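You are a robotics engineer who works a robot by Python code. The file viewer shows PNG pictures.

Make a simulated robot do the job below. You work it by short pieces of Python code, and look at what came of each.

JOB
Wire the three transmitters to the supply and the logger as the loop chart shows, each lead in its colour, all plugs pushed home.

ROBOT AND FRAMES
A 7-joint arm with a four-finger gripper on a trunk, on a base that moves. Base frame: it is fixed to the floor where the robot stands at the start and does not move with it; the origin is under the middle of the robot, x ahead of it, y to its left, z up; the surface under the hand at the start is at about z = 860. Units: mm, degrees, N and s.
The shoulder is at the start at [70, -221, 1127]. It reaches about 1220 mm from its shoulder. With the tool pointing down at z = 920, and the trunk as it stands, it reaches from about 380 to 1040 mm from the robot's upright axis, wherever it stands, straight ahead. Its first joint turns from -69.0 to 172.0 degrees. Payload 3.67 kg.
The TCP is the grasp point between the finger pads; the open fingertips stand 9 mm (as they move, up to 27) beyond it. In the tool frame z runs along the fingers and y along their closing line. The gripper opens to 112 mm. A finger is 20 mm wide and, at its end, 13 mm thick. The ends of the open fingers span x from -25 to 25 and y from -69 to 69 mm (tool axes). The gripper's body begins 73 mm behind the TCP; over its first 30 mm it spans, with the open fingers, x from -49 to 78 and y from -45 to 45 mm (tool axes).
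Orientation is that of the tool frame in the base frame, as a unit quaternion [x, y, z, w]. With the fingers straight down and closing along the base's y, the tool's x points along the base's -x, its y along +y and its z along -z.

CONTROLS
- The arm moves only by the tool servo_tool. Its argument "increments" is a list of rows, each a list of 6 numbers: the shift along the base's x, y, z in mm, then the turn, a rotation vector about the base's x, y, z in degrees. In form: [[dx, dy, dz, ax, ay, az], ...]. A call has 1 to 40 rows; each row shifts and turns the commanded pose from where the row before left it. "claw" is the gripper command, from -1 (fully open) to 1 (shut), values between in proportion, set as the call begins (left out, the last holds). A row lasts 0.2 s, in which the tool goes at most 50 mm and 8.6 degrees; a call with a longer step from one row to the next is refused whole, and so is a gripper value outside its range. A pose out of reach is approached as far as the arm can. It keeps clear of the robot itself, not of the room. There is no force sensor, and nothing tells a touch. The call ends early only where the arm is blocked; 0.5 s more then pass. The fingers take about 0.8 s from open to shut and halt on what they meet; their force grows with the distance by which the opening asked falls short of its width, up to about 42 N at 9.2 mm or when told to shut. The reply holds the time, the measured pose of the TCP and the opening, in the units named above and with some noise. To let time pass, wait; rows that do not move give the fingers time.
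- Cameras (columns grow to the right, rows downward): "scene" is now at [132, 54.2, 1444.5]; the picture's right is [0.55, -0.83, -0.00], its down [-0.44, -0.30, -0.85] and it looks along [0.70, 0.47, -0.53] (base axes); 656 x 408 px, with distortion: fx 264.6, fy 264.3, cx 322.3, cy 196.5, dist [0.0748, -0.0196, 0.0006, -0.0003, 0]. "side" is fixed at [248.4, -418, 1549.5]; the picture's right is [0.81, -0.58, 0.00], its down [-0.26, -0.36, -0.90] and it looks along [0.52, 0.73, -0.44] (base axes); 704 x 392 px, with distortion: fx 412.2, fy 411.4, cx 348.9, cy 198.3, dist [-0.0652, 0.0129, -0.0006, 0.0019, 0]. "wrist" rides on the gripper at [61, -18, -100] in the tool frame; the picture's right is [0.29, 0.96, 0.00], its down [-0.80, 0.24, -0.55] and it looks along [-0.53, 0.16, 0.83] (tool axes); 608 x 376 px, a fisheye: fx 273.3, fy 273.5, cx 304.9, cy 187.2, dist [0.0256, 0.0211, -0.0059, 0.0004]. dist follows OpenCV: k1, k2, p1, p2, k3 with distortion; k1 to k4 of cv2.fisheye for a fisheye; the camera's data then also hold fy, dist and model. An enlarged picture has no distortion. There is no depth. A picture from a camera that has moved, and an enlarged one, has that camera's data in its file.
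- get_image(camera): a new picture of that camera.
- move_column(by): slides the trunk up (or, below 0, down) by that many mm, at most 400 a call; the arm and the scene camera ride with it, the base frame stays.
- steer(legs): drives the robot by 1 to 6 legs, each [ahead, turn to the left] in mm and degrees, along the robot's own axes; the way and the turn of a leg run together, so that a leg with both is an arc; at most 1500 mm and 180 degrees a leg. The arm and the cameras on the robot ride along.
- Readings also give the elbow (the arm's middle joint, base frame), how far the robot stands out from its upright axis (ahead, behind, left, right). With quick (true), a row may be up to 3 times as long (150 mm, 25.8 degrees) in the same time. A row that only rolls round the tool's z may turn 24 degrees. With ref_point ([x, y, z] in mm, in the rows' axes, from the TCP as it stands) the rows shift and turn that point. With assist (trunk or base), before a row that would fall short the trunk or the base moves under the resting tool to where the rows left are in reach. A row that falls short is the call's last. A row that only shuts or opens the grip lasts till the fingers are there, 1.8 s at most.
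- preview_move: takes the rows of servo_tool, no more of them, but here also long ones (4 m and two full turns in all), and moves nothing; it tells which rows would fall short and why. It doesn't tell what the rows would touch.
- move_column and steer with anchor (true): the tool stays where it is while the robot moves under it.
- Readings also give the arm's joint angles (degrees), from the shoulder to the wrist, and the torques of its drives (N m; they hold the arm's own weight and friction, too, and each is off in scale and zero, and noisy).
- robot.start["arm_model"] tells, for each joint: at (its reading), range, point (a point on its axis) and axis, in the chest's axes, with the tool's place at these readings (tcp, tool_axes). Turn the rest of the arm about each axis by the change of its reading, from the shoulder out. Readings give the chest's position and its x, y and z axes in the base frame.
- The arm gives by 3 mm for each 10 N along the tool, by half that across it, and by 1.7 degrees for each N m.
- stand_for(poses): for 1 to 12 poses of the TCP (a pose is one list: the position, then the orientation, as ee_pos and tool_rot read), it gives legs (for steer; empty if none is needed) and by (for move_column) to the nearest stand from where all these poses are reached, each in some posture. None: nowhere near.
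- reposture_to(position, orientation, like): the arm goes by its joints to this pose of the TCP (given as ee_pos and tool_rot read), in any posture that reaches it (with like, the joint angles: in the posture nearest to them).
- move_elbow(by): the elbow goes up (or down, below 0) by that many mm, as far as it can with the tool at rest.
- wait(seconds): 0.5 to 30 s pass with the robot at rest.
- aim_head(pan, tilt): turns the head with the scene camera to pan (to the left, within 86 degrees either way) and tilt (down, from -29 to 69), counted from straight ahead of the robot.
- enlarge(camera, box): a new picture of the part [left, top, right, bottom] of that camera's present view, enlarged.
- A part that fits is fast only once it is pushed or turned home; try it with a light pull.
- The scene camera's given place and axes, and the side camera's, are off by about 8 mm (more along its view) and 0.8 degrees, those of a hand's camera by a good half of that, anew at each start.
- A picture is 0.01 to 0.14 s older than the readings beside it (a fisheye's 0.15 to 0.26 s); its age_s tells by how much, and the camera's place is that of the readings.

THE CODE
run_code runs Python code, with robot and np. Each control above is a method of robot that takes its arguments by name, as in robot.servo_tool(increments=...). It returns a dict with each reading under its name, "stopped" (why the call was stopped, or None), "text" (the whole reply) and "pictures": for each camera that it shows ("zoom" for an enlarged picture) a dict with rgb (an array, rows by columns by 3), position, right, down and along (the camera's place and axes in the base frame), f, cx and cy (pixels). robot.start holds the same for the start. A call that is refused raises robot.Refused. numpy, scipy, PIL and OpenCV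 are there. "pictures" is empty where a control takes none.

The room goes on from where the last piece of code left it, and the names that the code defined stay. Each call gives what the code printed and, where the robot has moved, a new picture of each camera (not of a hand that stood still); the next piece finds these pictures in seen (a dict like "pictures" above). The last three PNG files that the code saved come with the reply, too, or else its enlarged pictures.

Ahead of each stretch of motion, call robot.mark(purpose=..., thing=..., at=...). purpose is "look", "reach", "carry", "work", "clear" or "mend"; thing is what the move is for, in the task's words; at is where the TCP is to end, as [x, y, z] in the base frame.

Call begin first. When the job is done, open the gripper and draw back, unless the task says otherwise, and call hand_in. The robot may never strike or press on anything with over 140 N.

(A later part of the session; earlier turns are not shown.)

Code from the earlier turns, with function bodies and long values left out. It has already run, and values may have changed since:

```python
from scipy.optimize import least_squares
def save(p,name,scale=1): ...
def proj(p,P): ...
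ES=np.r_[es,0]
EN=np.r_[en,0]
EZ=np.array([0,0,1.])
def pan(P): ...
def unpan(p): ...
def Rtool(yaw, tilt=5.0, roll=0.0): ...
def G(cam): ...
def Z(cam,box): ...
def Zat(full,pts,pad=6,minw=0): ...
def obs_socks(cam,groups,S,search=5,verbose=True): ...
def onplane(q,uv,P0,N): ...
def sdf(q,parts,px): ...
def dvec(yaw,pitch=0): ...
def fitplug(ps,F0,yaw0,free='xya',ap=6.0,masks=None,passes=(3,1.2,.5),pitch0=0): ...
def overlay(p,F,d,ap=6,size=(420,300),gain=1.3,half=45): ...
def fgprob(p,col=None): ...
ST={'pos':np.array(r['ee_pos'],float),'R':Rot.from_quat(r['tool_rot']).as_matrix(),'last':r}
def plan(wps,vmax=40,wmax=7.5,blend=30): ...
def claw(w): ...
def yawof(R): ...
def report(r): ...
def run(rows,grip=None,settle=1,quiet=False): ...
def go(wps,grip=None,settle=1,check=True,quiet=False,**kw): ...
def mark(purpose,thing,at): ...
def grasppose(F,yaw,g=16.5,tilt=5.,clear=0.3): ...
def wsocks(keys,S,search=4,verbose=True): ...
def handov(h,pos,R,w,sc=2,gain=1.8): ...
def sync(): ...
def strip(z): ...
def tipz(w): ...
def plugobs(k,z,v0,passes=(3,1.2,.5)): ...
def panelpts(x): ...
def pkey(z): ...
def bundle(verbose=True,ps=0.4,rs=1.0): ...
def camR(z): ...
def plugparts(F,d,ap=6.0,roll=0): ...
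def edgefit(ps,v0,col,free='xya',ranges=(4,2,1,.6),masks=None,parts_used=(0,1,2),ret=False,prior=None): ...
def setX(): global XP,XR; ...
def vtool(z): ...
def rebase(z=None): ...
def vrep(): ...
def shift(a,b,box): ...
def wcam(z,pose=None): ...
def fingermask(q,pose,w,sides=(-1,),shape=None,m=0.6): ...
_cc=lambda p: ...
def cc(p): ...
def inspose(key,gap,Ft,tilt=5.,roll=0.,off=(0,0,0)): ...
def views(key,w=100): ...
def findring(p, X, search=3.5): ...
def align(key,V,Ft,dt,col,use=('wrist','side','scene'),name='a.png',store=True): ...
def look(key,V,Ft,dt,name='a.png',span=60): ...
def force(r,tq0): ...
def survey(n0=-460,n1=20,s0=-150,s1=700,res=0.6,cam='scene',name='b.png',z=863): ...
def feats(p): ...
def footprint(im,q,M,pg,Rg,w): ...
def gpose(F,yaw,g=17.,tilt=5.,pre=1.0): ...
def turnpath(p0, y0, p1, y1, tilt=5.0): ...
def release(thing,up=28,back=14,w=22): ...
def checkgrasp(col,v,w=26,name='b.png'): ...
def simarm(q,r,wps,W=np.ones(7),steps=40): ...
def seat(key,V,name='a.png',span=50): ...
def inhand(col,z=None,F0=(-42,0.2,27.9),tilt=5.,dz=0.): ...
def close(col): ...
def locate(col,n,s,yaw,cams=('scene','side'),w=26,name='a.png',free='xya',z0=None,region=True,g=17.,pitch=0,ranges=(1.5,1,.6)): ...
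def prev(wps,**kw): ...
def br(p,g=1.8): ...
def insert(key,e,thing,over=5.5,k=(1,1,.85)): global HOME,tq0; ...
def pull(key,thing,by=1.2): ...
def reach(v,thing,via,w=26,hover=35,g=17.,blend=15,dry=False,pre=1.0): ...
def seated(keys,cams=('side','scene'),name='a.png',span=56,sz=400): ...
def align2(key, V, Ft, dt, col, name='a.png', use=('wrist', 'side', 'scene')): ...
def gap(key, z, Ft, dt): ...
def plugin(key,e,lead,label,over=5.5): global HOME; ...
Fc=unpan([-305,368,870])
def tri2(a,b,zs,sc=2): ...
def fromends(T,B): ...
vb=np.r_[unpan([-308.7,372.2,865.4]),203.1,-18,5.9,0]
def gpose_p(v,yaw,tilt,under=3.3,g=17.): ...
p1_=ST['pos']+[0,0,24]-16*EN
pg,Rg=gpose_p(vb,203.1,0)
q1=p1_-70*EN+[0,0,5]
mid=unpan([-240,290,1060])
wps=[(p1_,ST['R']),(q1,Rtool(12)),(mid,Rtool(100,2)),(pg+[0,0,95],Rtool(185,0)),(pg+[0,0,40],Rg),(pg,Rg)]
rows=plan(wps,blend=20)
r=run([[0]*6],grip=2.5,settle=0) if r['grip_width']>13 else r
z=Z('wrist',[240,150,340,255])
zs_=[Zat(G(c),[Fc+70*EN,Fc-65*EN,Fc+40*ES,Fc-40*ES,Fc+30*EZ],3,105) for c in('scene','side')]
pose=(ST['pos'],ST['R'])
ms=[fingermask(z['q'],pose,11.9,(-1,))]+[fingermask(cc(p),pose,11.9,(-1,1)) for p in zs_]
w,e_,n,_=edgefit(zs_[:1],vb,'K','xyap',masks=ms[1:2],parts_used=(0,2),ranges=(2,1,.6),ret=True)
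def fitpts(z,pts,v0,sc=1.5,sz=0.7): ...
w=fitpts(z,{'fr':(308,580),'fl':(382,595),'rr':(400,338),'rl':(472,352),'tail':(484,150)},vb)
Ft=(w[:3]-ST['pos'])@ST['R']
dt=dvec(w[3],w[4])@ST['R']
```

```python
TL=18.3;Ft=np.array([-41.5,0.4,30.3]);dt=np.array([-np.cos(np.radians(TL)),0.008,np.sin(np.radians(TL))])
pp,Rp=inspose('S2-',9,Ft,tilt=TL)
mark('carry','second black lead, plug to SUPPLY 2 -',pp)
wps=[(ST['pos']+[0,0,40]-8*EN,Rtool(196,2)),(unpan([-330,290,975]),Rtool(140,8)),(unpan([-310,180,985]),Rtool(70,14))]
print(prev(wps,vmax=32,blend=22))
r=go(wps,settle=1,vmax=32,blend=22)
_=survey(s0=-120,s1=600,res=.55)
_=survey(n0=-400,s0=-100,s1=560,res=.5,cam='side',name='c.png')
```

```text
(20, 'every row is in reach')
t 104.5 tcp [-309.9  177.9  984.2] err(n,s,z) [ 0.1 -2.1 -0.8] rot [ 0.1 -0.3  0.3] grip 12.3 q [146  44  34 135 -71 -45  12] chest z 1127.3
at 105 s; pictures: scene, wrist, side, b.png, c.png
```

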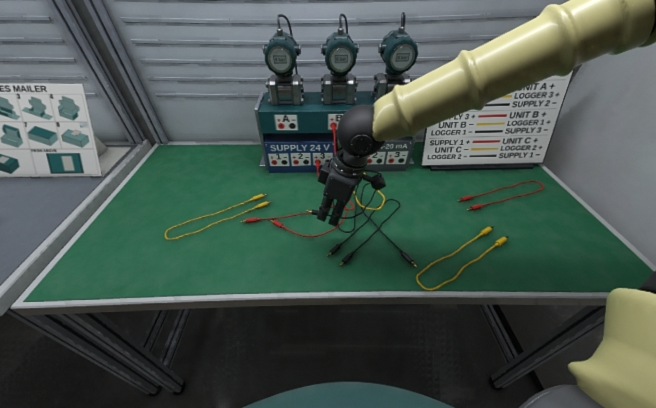

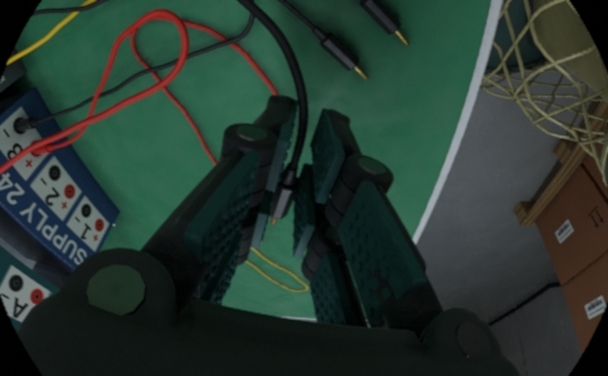

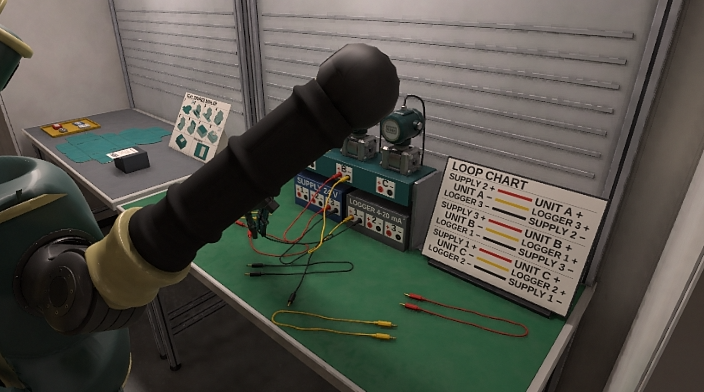

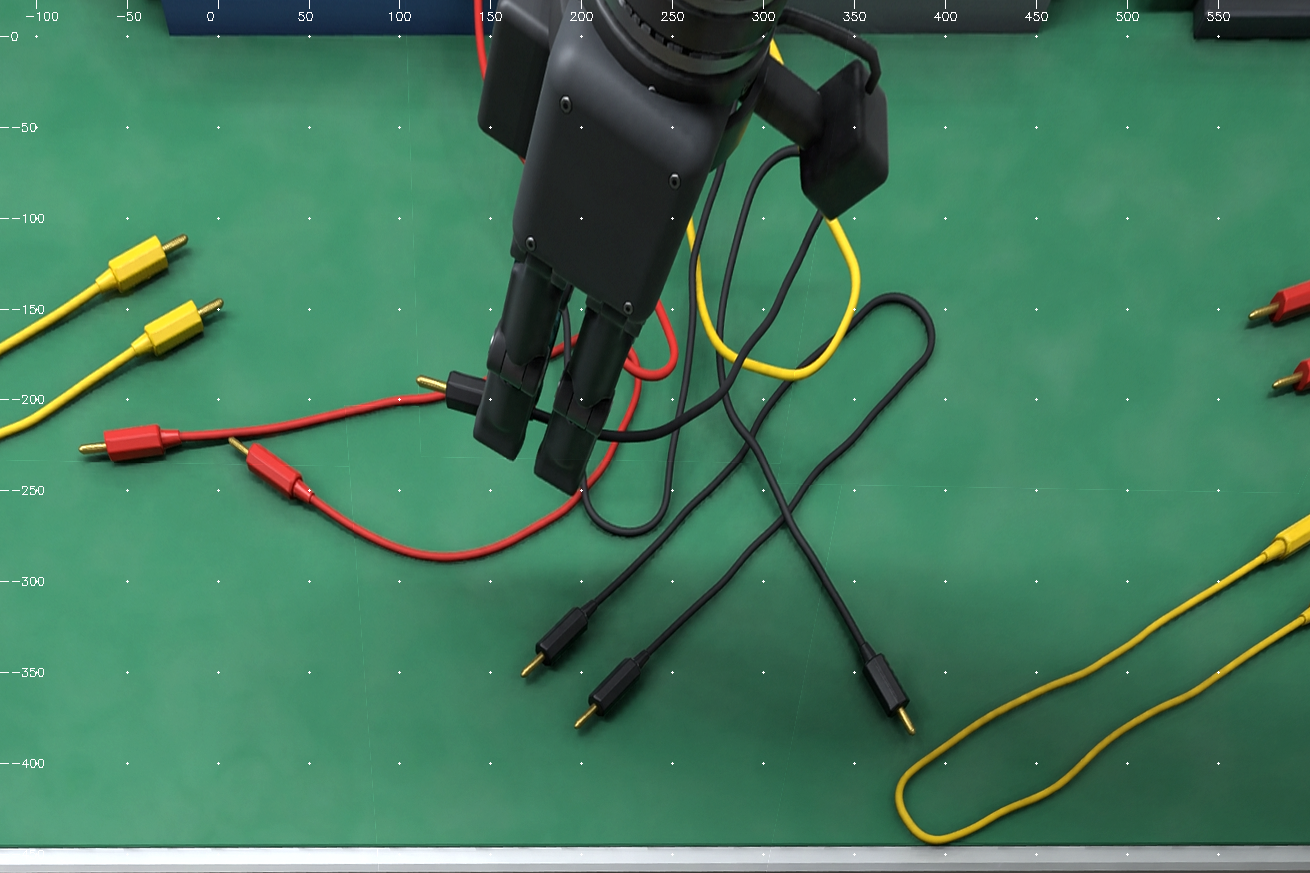

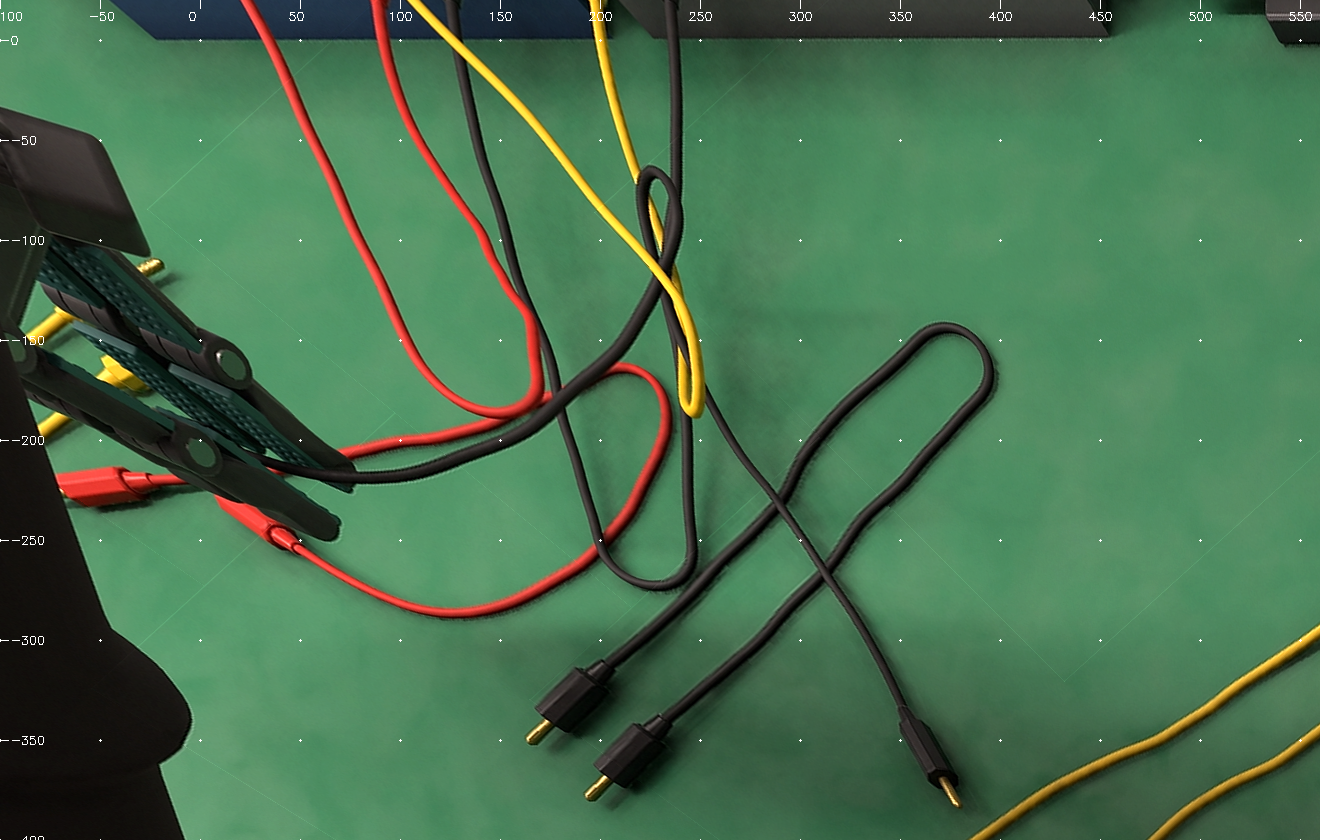

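```python
wps=[(unpan([-235,105,975]),Rtool(22,TL)),(pp-55*EN+[0,0,18]-4*ES,Rp),(pp-18*EN,Rp),(pp,Rp)]
r=go(wps,settle=2,vmax=30,blend=22)
V=views('S2-');e=align2('S2-',V,Ft,dt,'K')
_=survey(s0=-120,s1=600,res=.55)
save(br(V['side'],1.6),'c.png',2)
```

```text
t 108.0 tcp [-69.6 103.4 919.8] err(n,s,z) [-1.  -1.4 -0.2] rot [ 0.  -0.   0.1] grip 12.3 q [133  18  27 104 -72 -39  78] chest z 1127.6 
wrist: sock [-0.   2.1  0. ] ring 29 n 17 res 0.02 | side: sock [-0.  -0.1 -0. ] ring 45 n 40 res 0.06 | scene: unused (4)
tip - socket (n,s,z) [-10.77, -2.18, 1.31] vs commanded [-1.8 -2.1  1.3] resid [ 0.1 -0.5  0.5 -1.2]
at 109 s; pictures: scene, wrist, side, a.png, b.png, c.png
```

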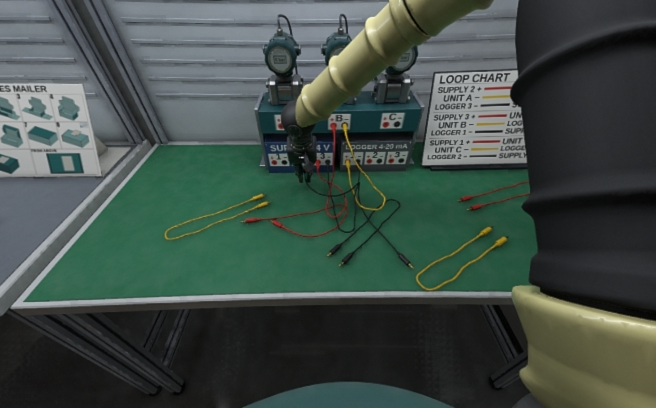

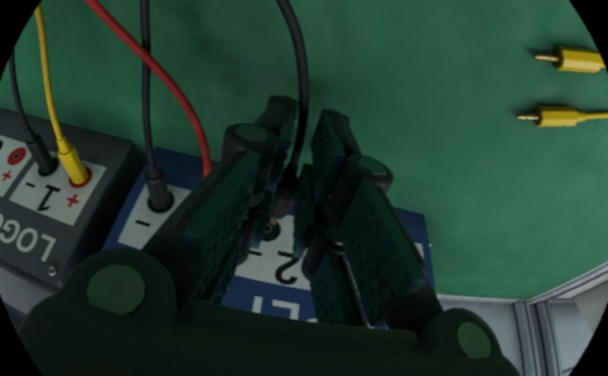

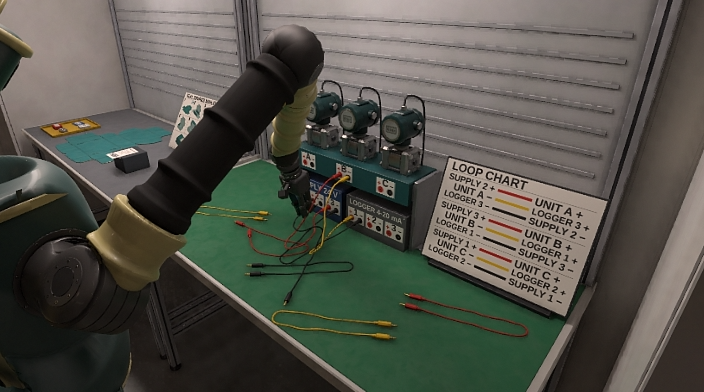

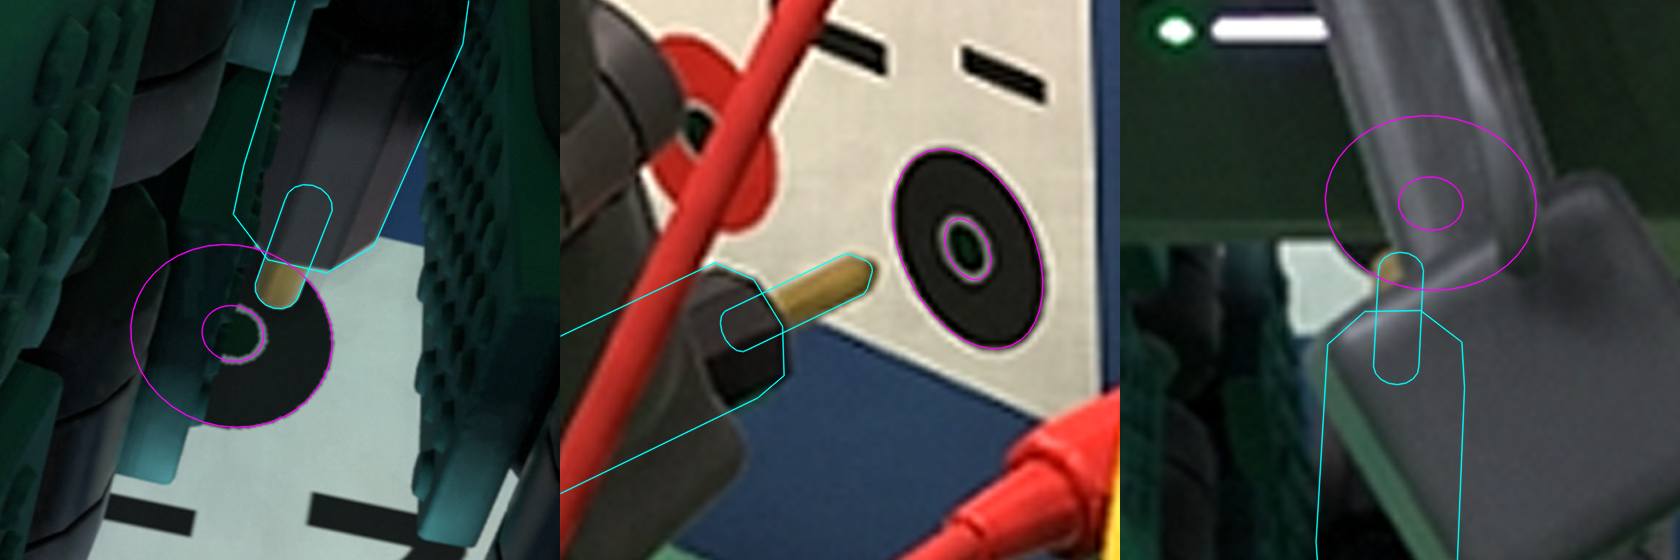

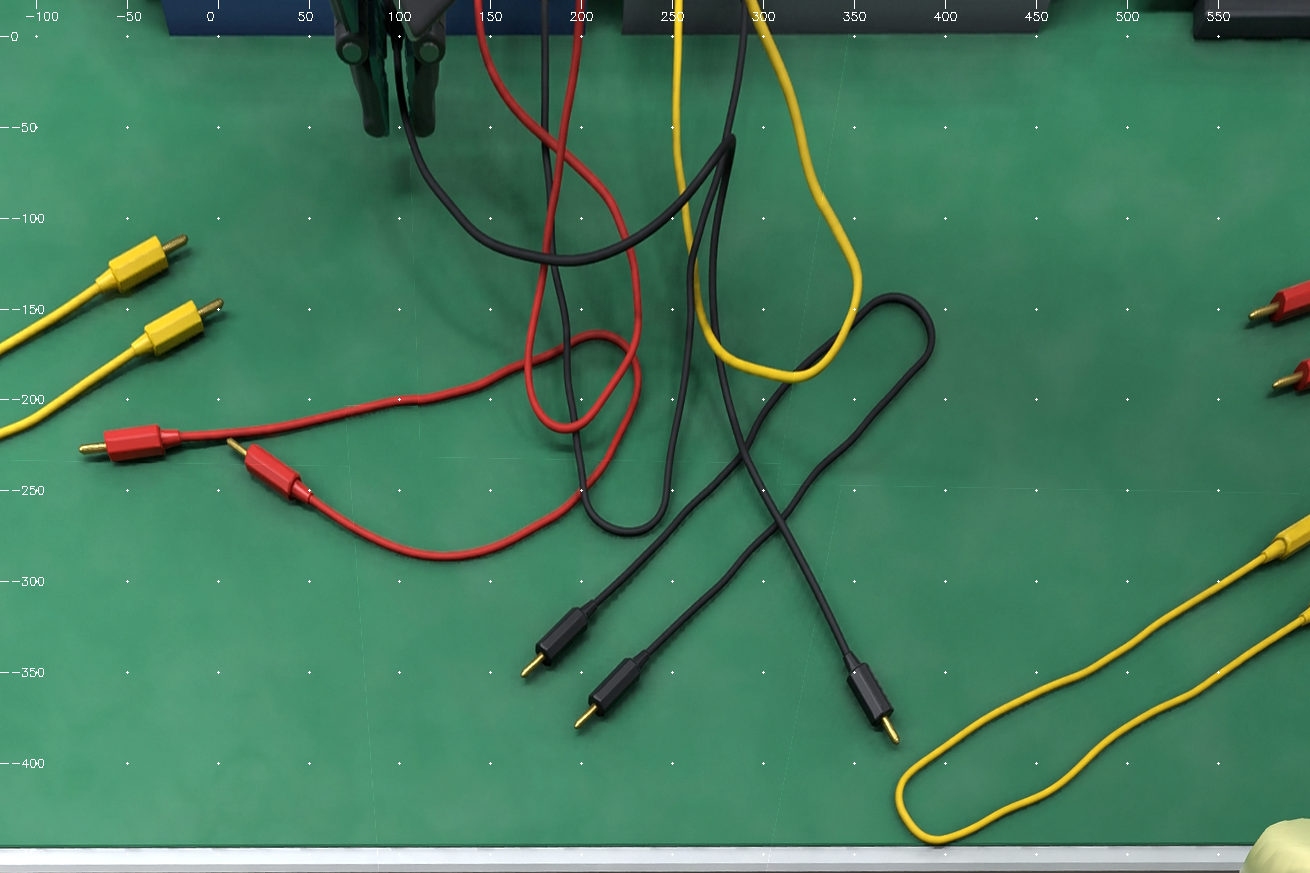

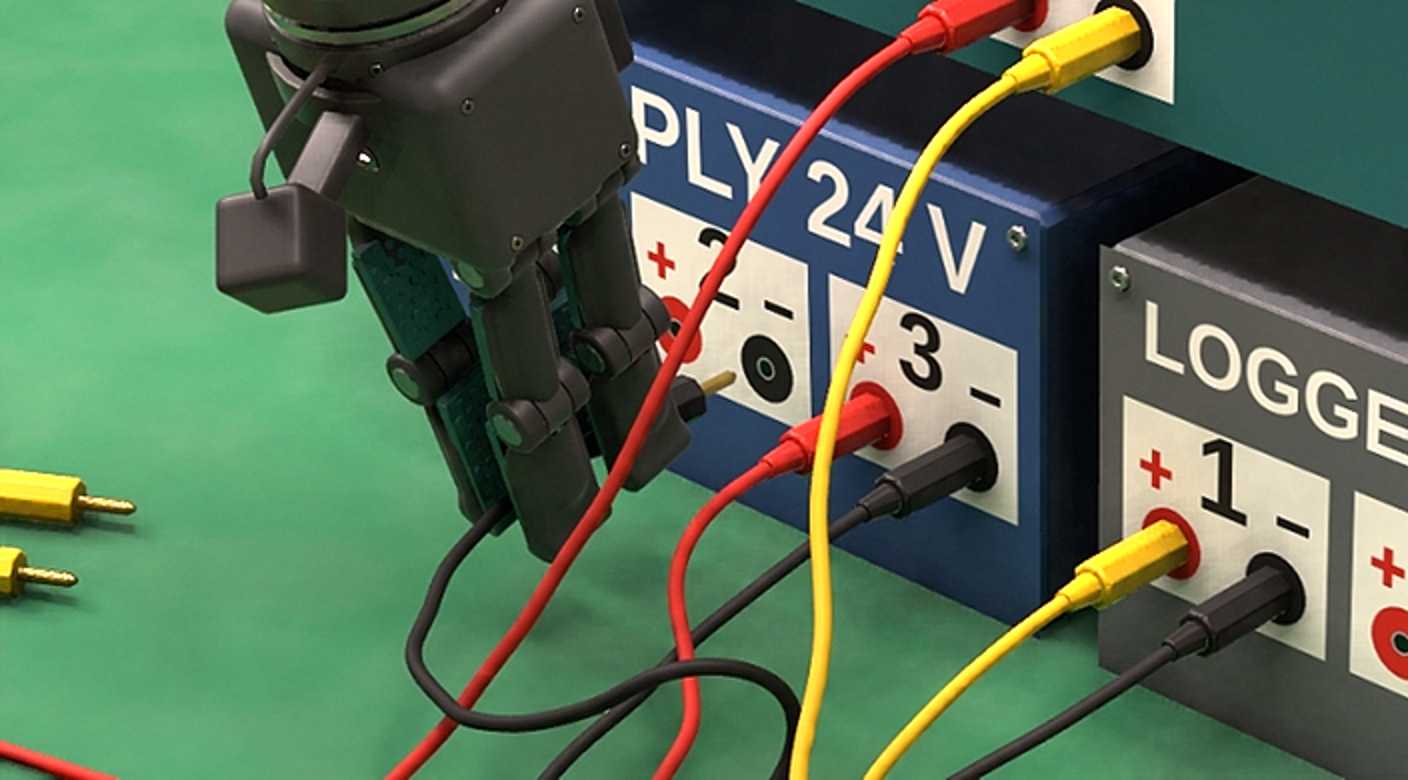

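```python
r=go([(ST['pos']-e[1]*ES-0.85*e[2]*EZ+6*EN,ST['R'])],settle=2,vmax=6)
V=views('S2-');e=align2('S2-',V,Ft,dt,'K')
```

```text
t 109.9 tcp [-63.4 104.4 917.9] err(n,s,z) [-0.7 -2.6 -1. ] rot [-0.1  0.1  0.1] grip 12.3 q [133  18  27 104 -71 -39  77] chest z 1127.6 
wrist: sock [-0.   2.3  1.6] ring 51 n 17 res 0.03 | side: sock [-0.  -0.1 -0. ] ring 44 n 40 res 0.06 | scene: unused (-0)
tip - socket (n,s,z) [-4.78, -0.2, -1.36] vs commanded [-1.8 -2.2 -0.2] resid [-0.  -0.2  0.3 -0.6]
at 110 s; pictures: scene, wrist, side, a.png
```

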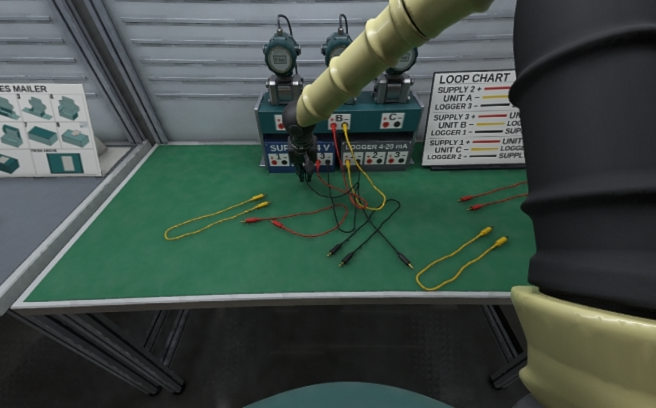

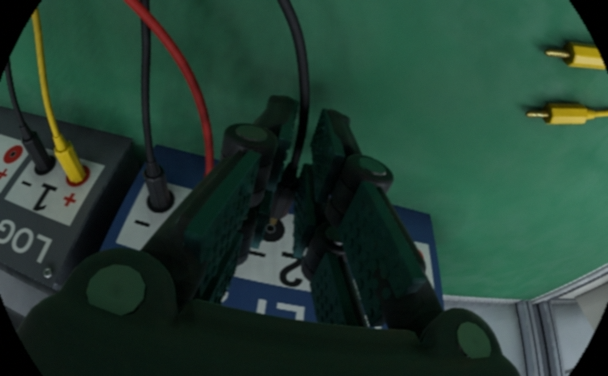

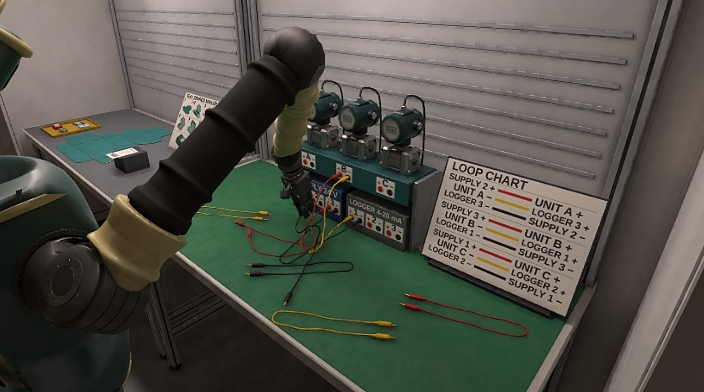

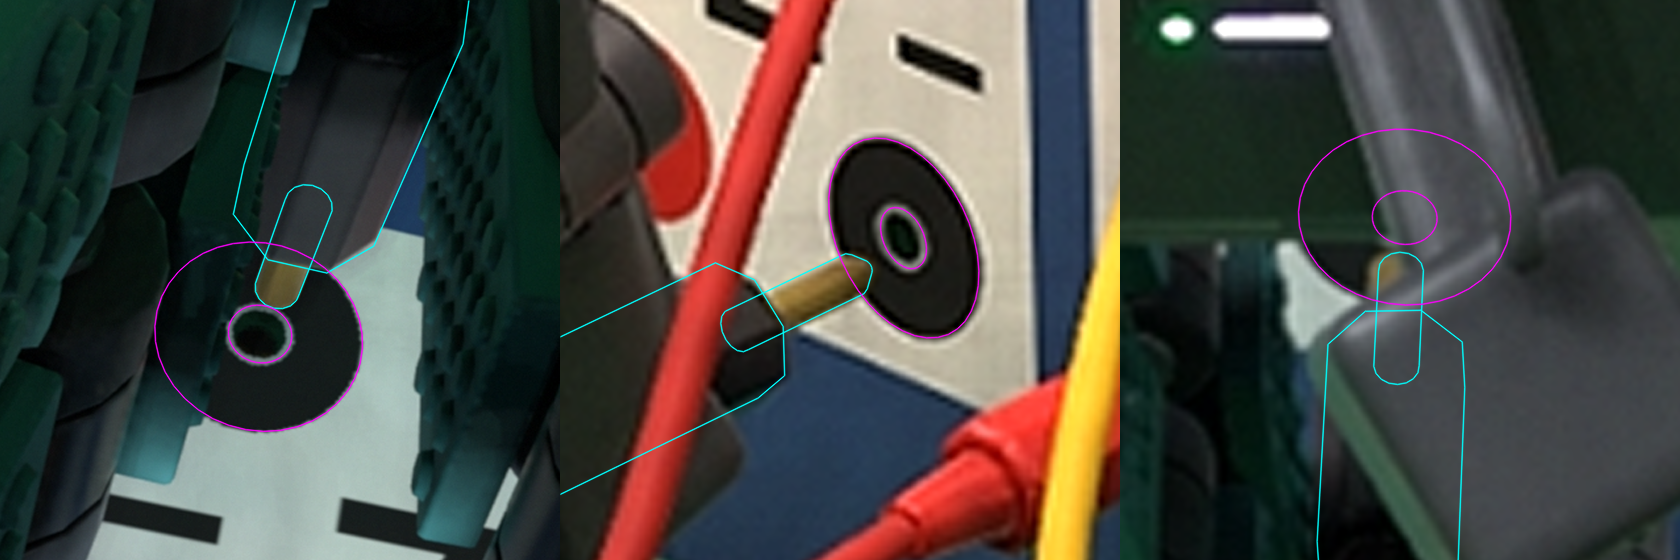

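```python
plugin('S2-',e,'second black lead','SUPPLY 2 -')
_=survey(s0=-120,s1=600,res=.55)
v=locate('K',-372,368,205,name='c.png')
```

```text
t 111.7 tcp [-41.7 105.1 919.9] err(n,s,z) [-4.5 -2.  -0.2] rot [-0.1  0.6  0.3] grip 12.3 q [131  19  28 100 -70 -41  74] chest z 1127.5 
force [15.8  1.6  2.5] gap 0.27
t 112.4 tcp [-42.  105.3 919.5] err(n,s,z) [ 2.  -1.9 -0.6] rot [0.  0.1 0.5] grip 12.3 q [132  19  28 101 -70 -40  74] chest z 1126.5 
force [-6.9  2.6  3. ] gap 0.37
plug [-375.1  364.7  865.6] yaw 209.2 pitch 0.0 roll 0.0 res 0.33 | each [([-375.2, 363.6], 210.9), ([-375.4, 364.9], 209.2)]
at 112 s; pictures: scene, wrist, side, a.png, b.png, c.png
```

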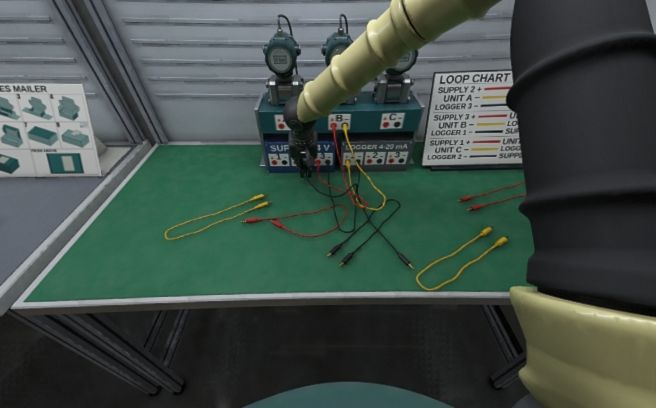

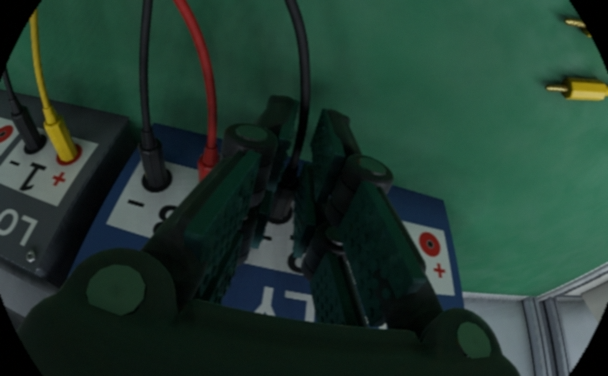

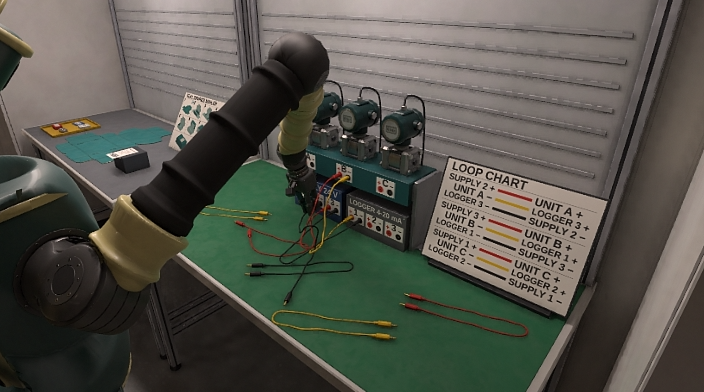

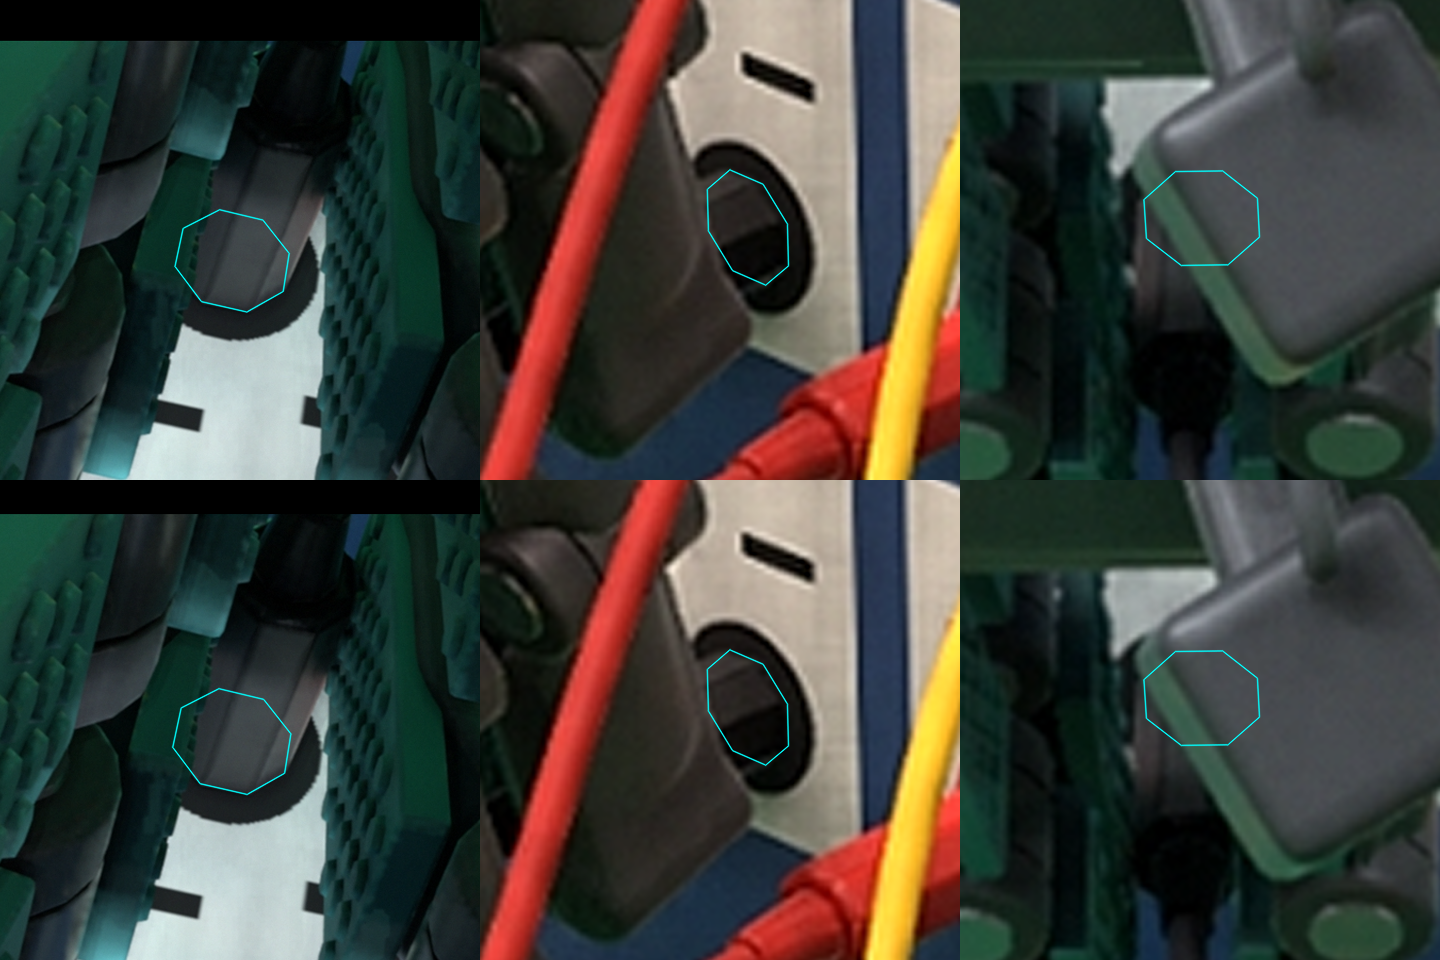

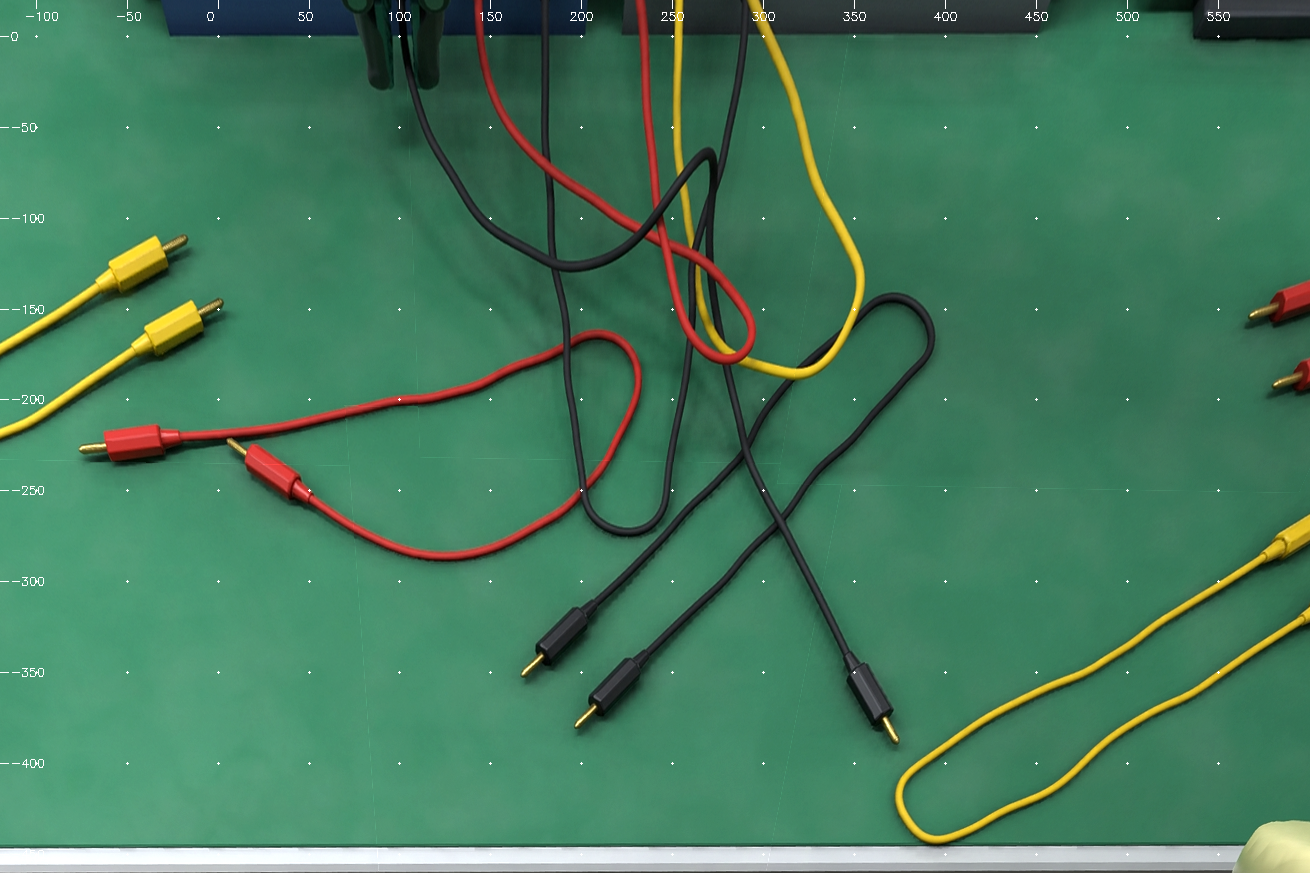

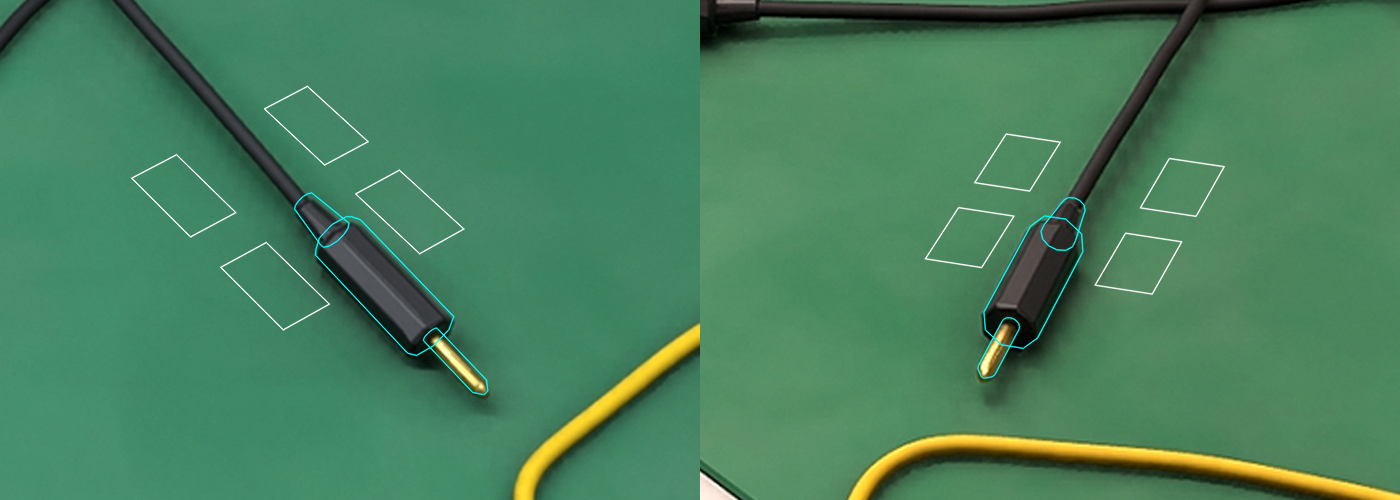

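```python
pts=[unpan([n,s,z]) for n in(-300,0) for s in(90,430) for z in(860,)]+[unpan([0,200,1050])]
t_=[Zat(G(c),pts,2) for c in('scene','side')]
save(br(t_[0],1.5),'a.png',2);save(br(t_[1],1.5),'b.png',2)
pg,Rg=gpose(v[:3],v[3])
p1_=ST['pos']+[0,0,30]-14*EN
via=[(p1_,ST['R']),(unpan([-130,95,1040]),Rtool(10,12)),(unpan([-330,200,1030]),Rtool(100,5)),(pg+[0,0,90],Rtool(190))]
reach(v,'',via,dry=True,blend=20)
```

```text
(33, 'every row is in reach')
(array([135.,  19.,  29., 103., -69., -42.,  74.]), array([-352.,  417., 1453.]))
(array([141.,  25.,  36., 108., -60., -53.,  60.]), array([-389.,  471., 1482.]))
(array([143.,  49.,  47., 133., -63., -66., -19.]), array([-426.,  667., 1397.]))
(array([ 138.,   70.,   47.,  136.,  -73.,  -84., -116.]), array([-481.,  788., 1261.]))
(array([ 133.,   69.,   45.,  137.,  -80.,  -80., -133.]), array([-464.,  781., 1250.]))
(array([ 130.,   69.,   43.,  137.,  -83.,  -78., -133.]), array([-457.,  777., 1243.]))
at 112 s; pictures: scene, wrist, side, a.png, b.png
```

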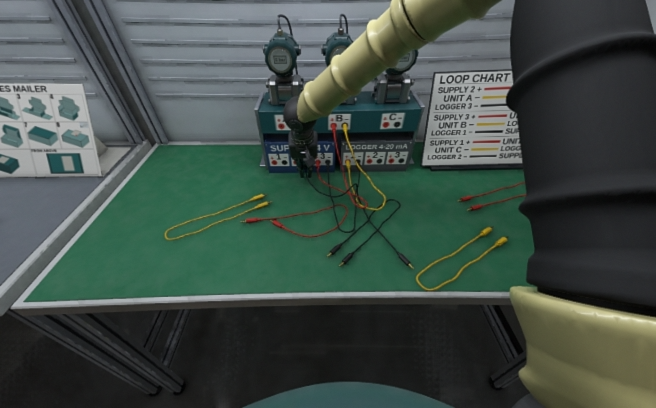

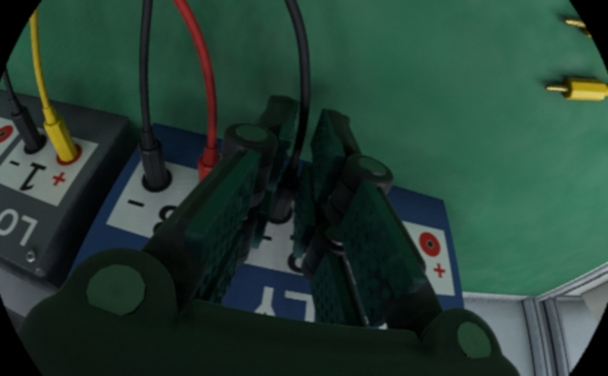

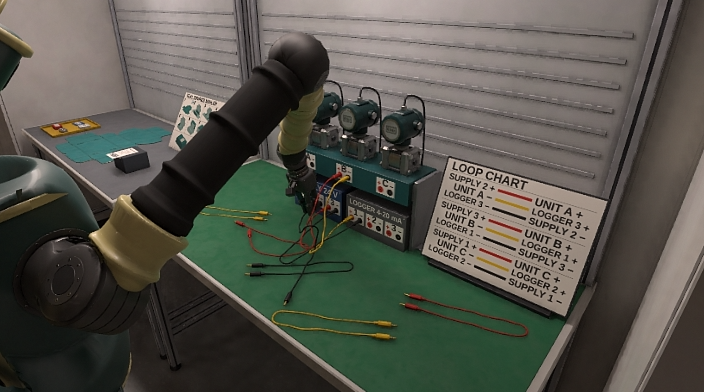

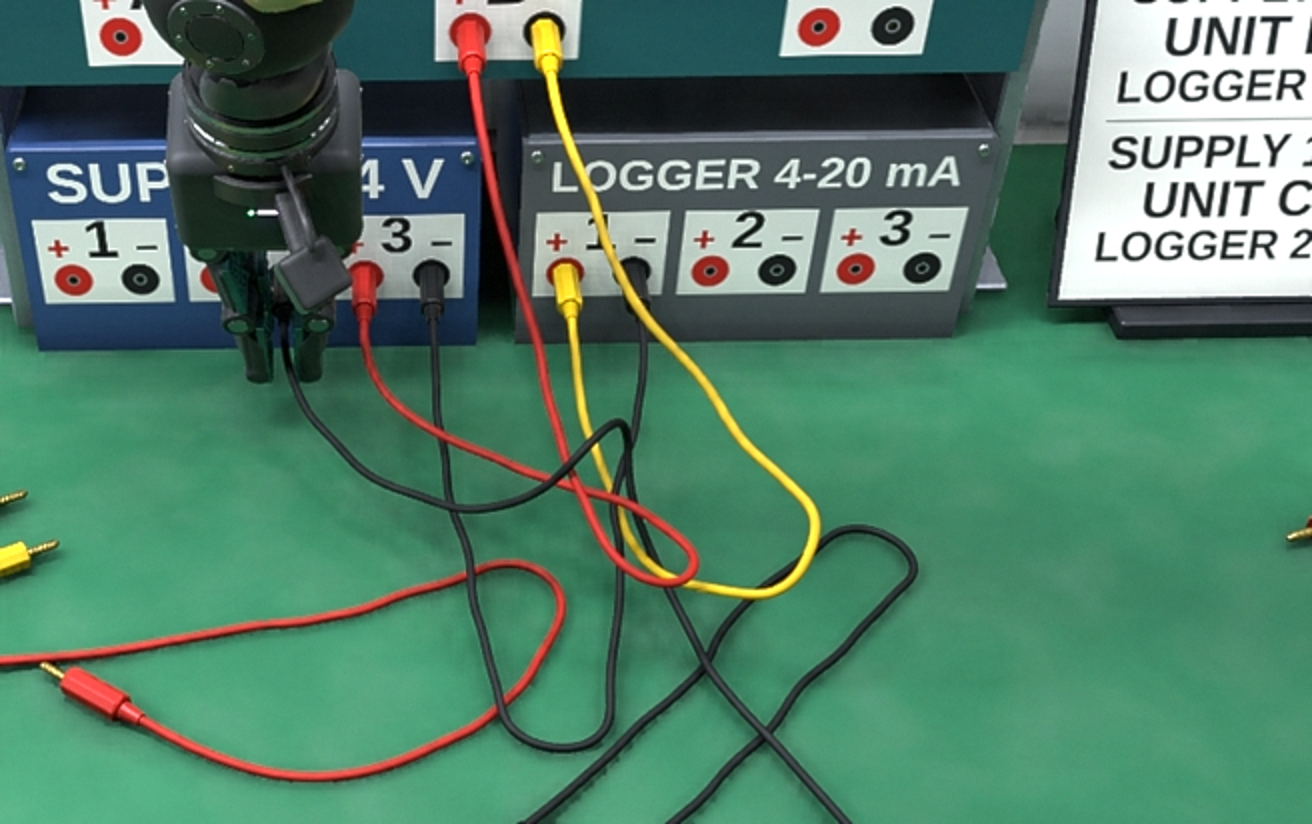

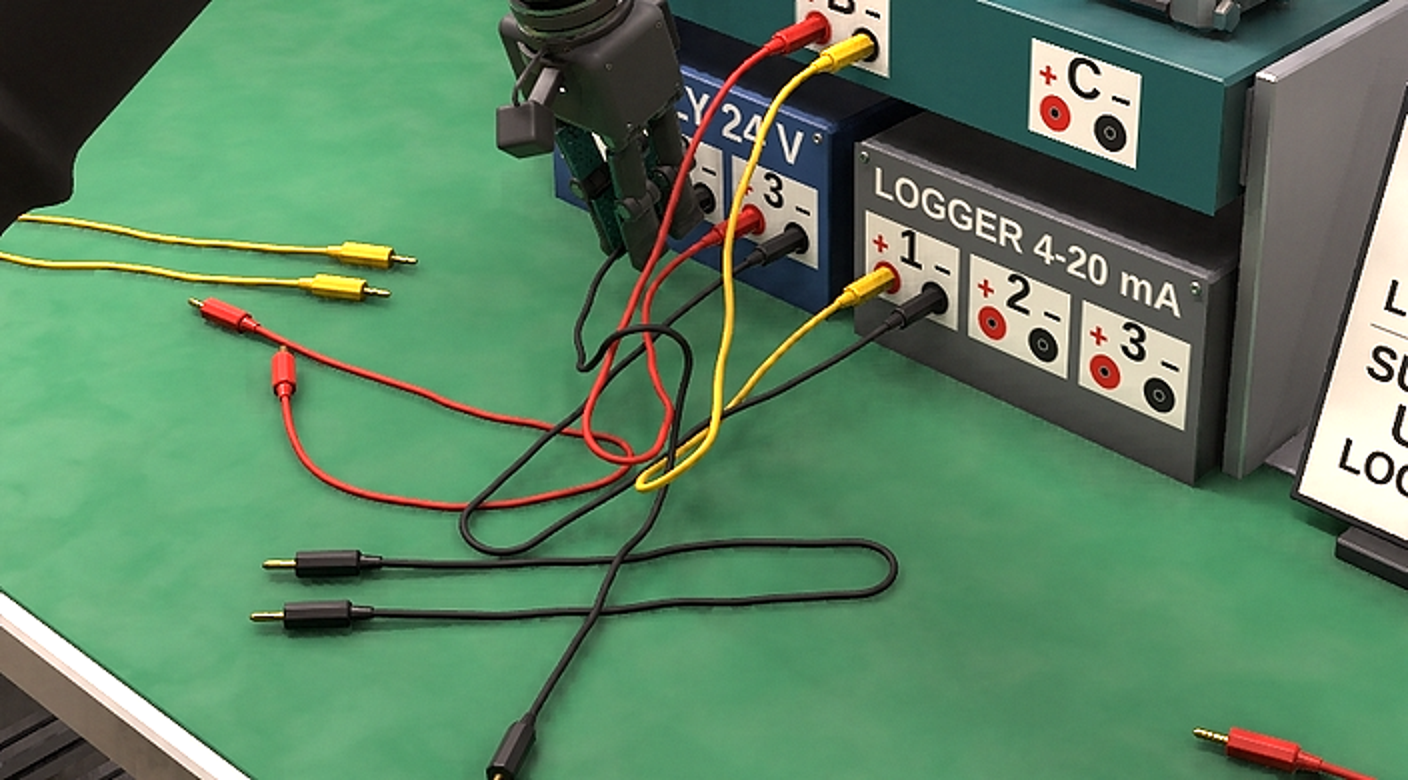

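```python
v[3]=209.5-360
pg,Rg=gpose(v[:3],v[3])
via=[(p1_,ST['R']),(unpan([-130,95,1030]),Rtool(-8,12)),(unpan([-320,200,1020]),Rtool(-70,5)),(pg+[0,0,80],Rtool(-138))]
reach(v,'',via,dry=True,blend=20)
```

```text
(25, 'every row is in reach')
(array([135.,  19.,  29., 103., -69., -42.,  74.]), array([-352.,  417., 1453.]))
(array([142.,  20.,  33., 107., -58., -52.,  78.]), array([-395.,  436., 1497.]))
(array([160.,  17.,  19., 131., -41., -44., 132.]), array([-525.,  453., 1586.]))
(array([163.,  12.,  -6., 137., -25., -32., 167.]), array([-550.,  430., 1601.]))
(array([157.,  10.,  -7., 137., -21., -25., 175.]), array([-507.,  400., 1583.]))
(array([153.,  10.,  -7., 137., -21., -21., 175.]), array([-478.,  388., 1567.]))
at 112 s; pictures: scene, wrist, side
```

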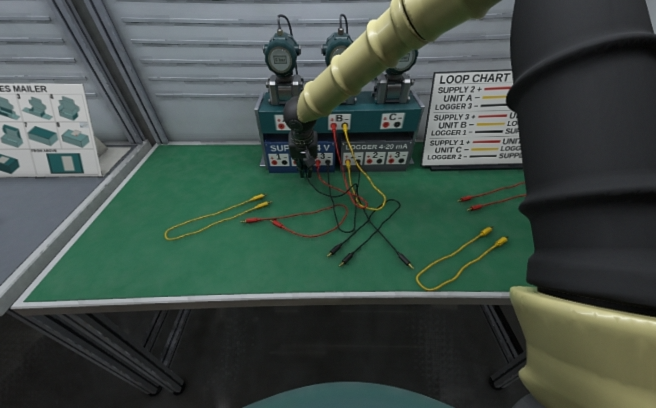

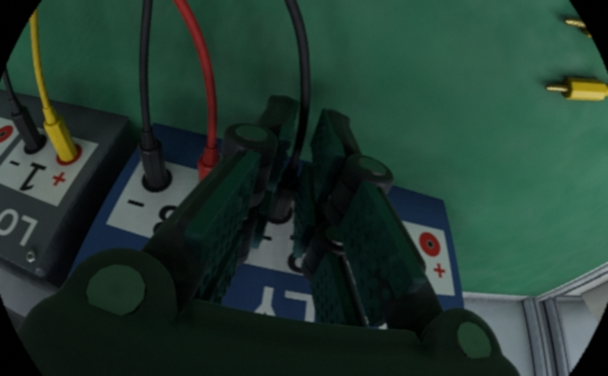

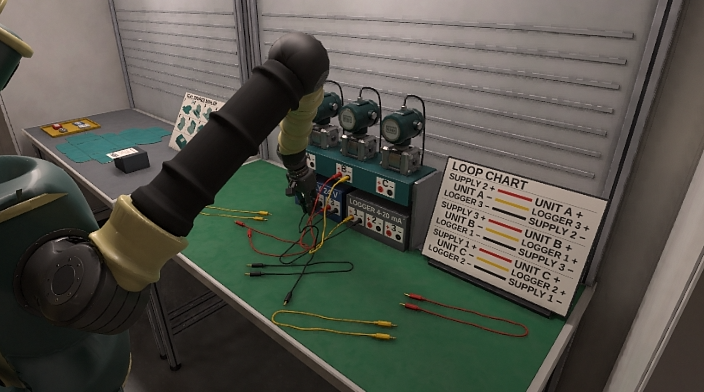

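```python
release('second black lead, plug in SUPPLY 2 -',w=22)
reach(v,'second black lead, second plug (for LOGGER 3 -)',via,blend=20)
u,Ft0=checkgrasp('K',v)
```

```text
t 120.1 tcp [-335.9  342.8  888.6] err(n,s,z) [ 0.7 -0.  -0.2] rot [ 0.3 -0.3 -0. ] grip 25.9 q [151   1 -12 137   8 -19 147] chest z 1127.6 
elbow [-475.6  308.4 1563.9]
plug in open hand [-42.6   0.2  28. ] dyaw 0.4 res 0.13 160 shift [-0.4  0.4  0. ]
at 120 s; pictures: scene, wrist, side, b.png
```

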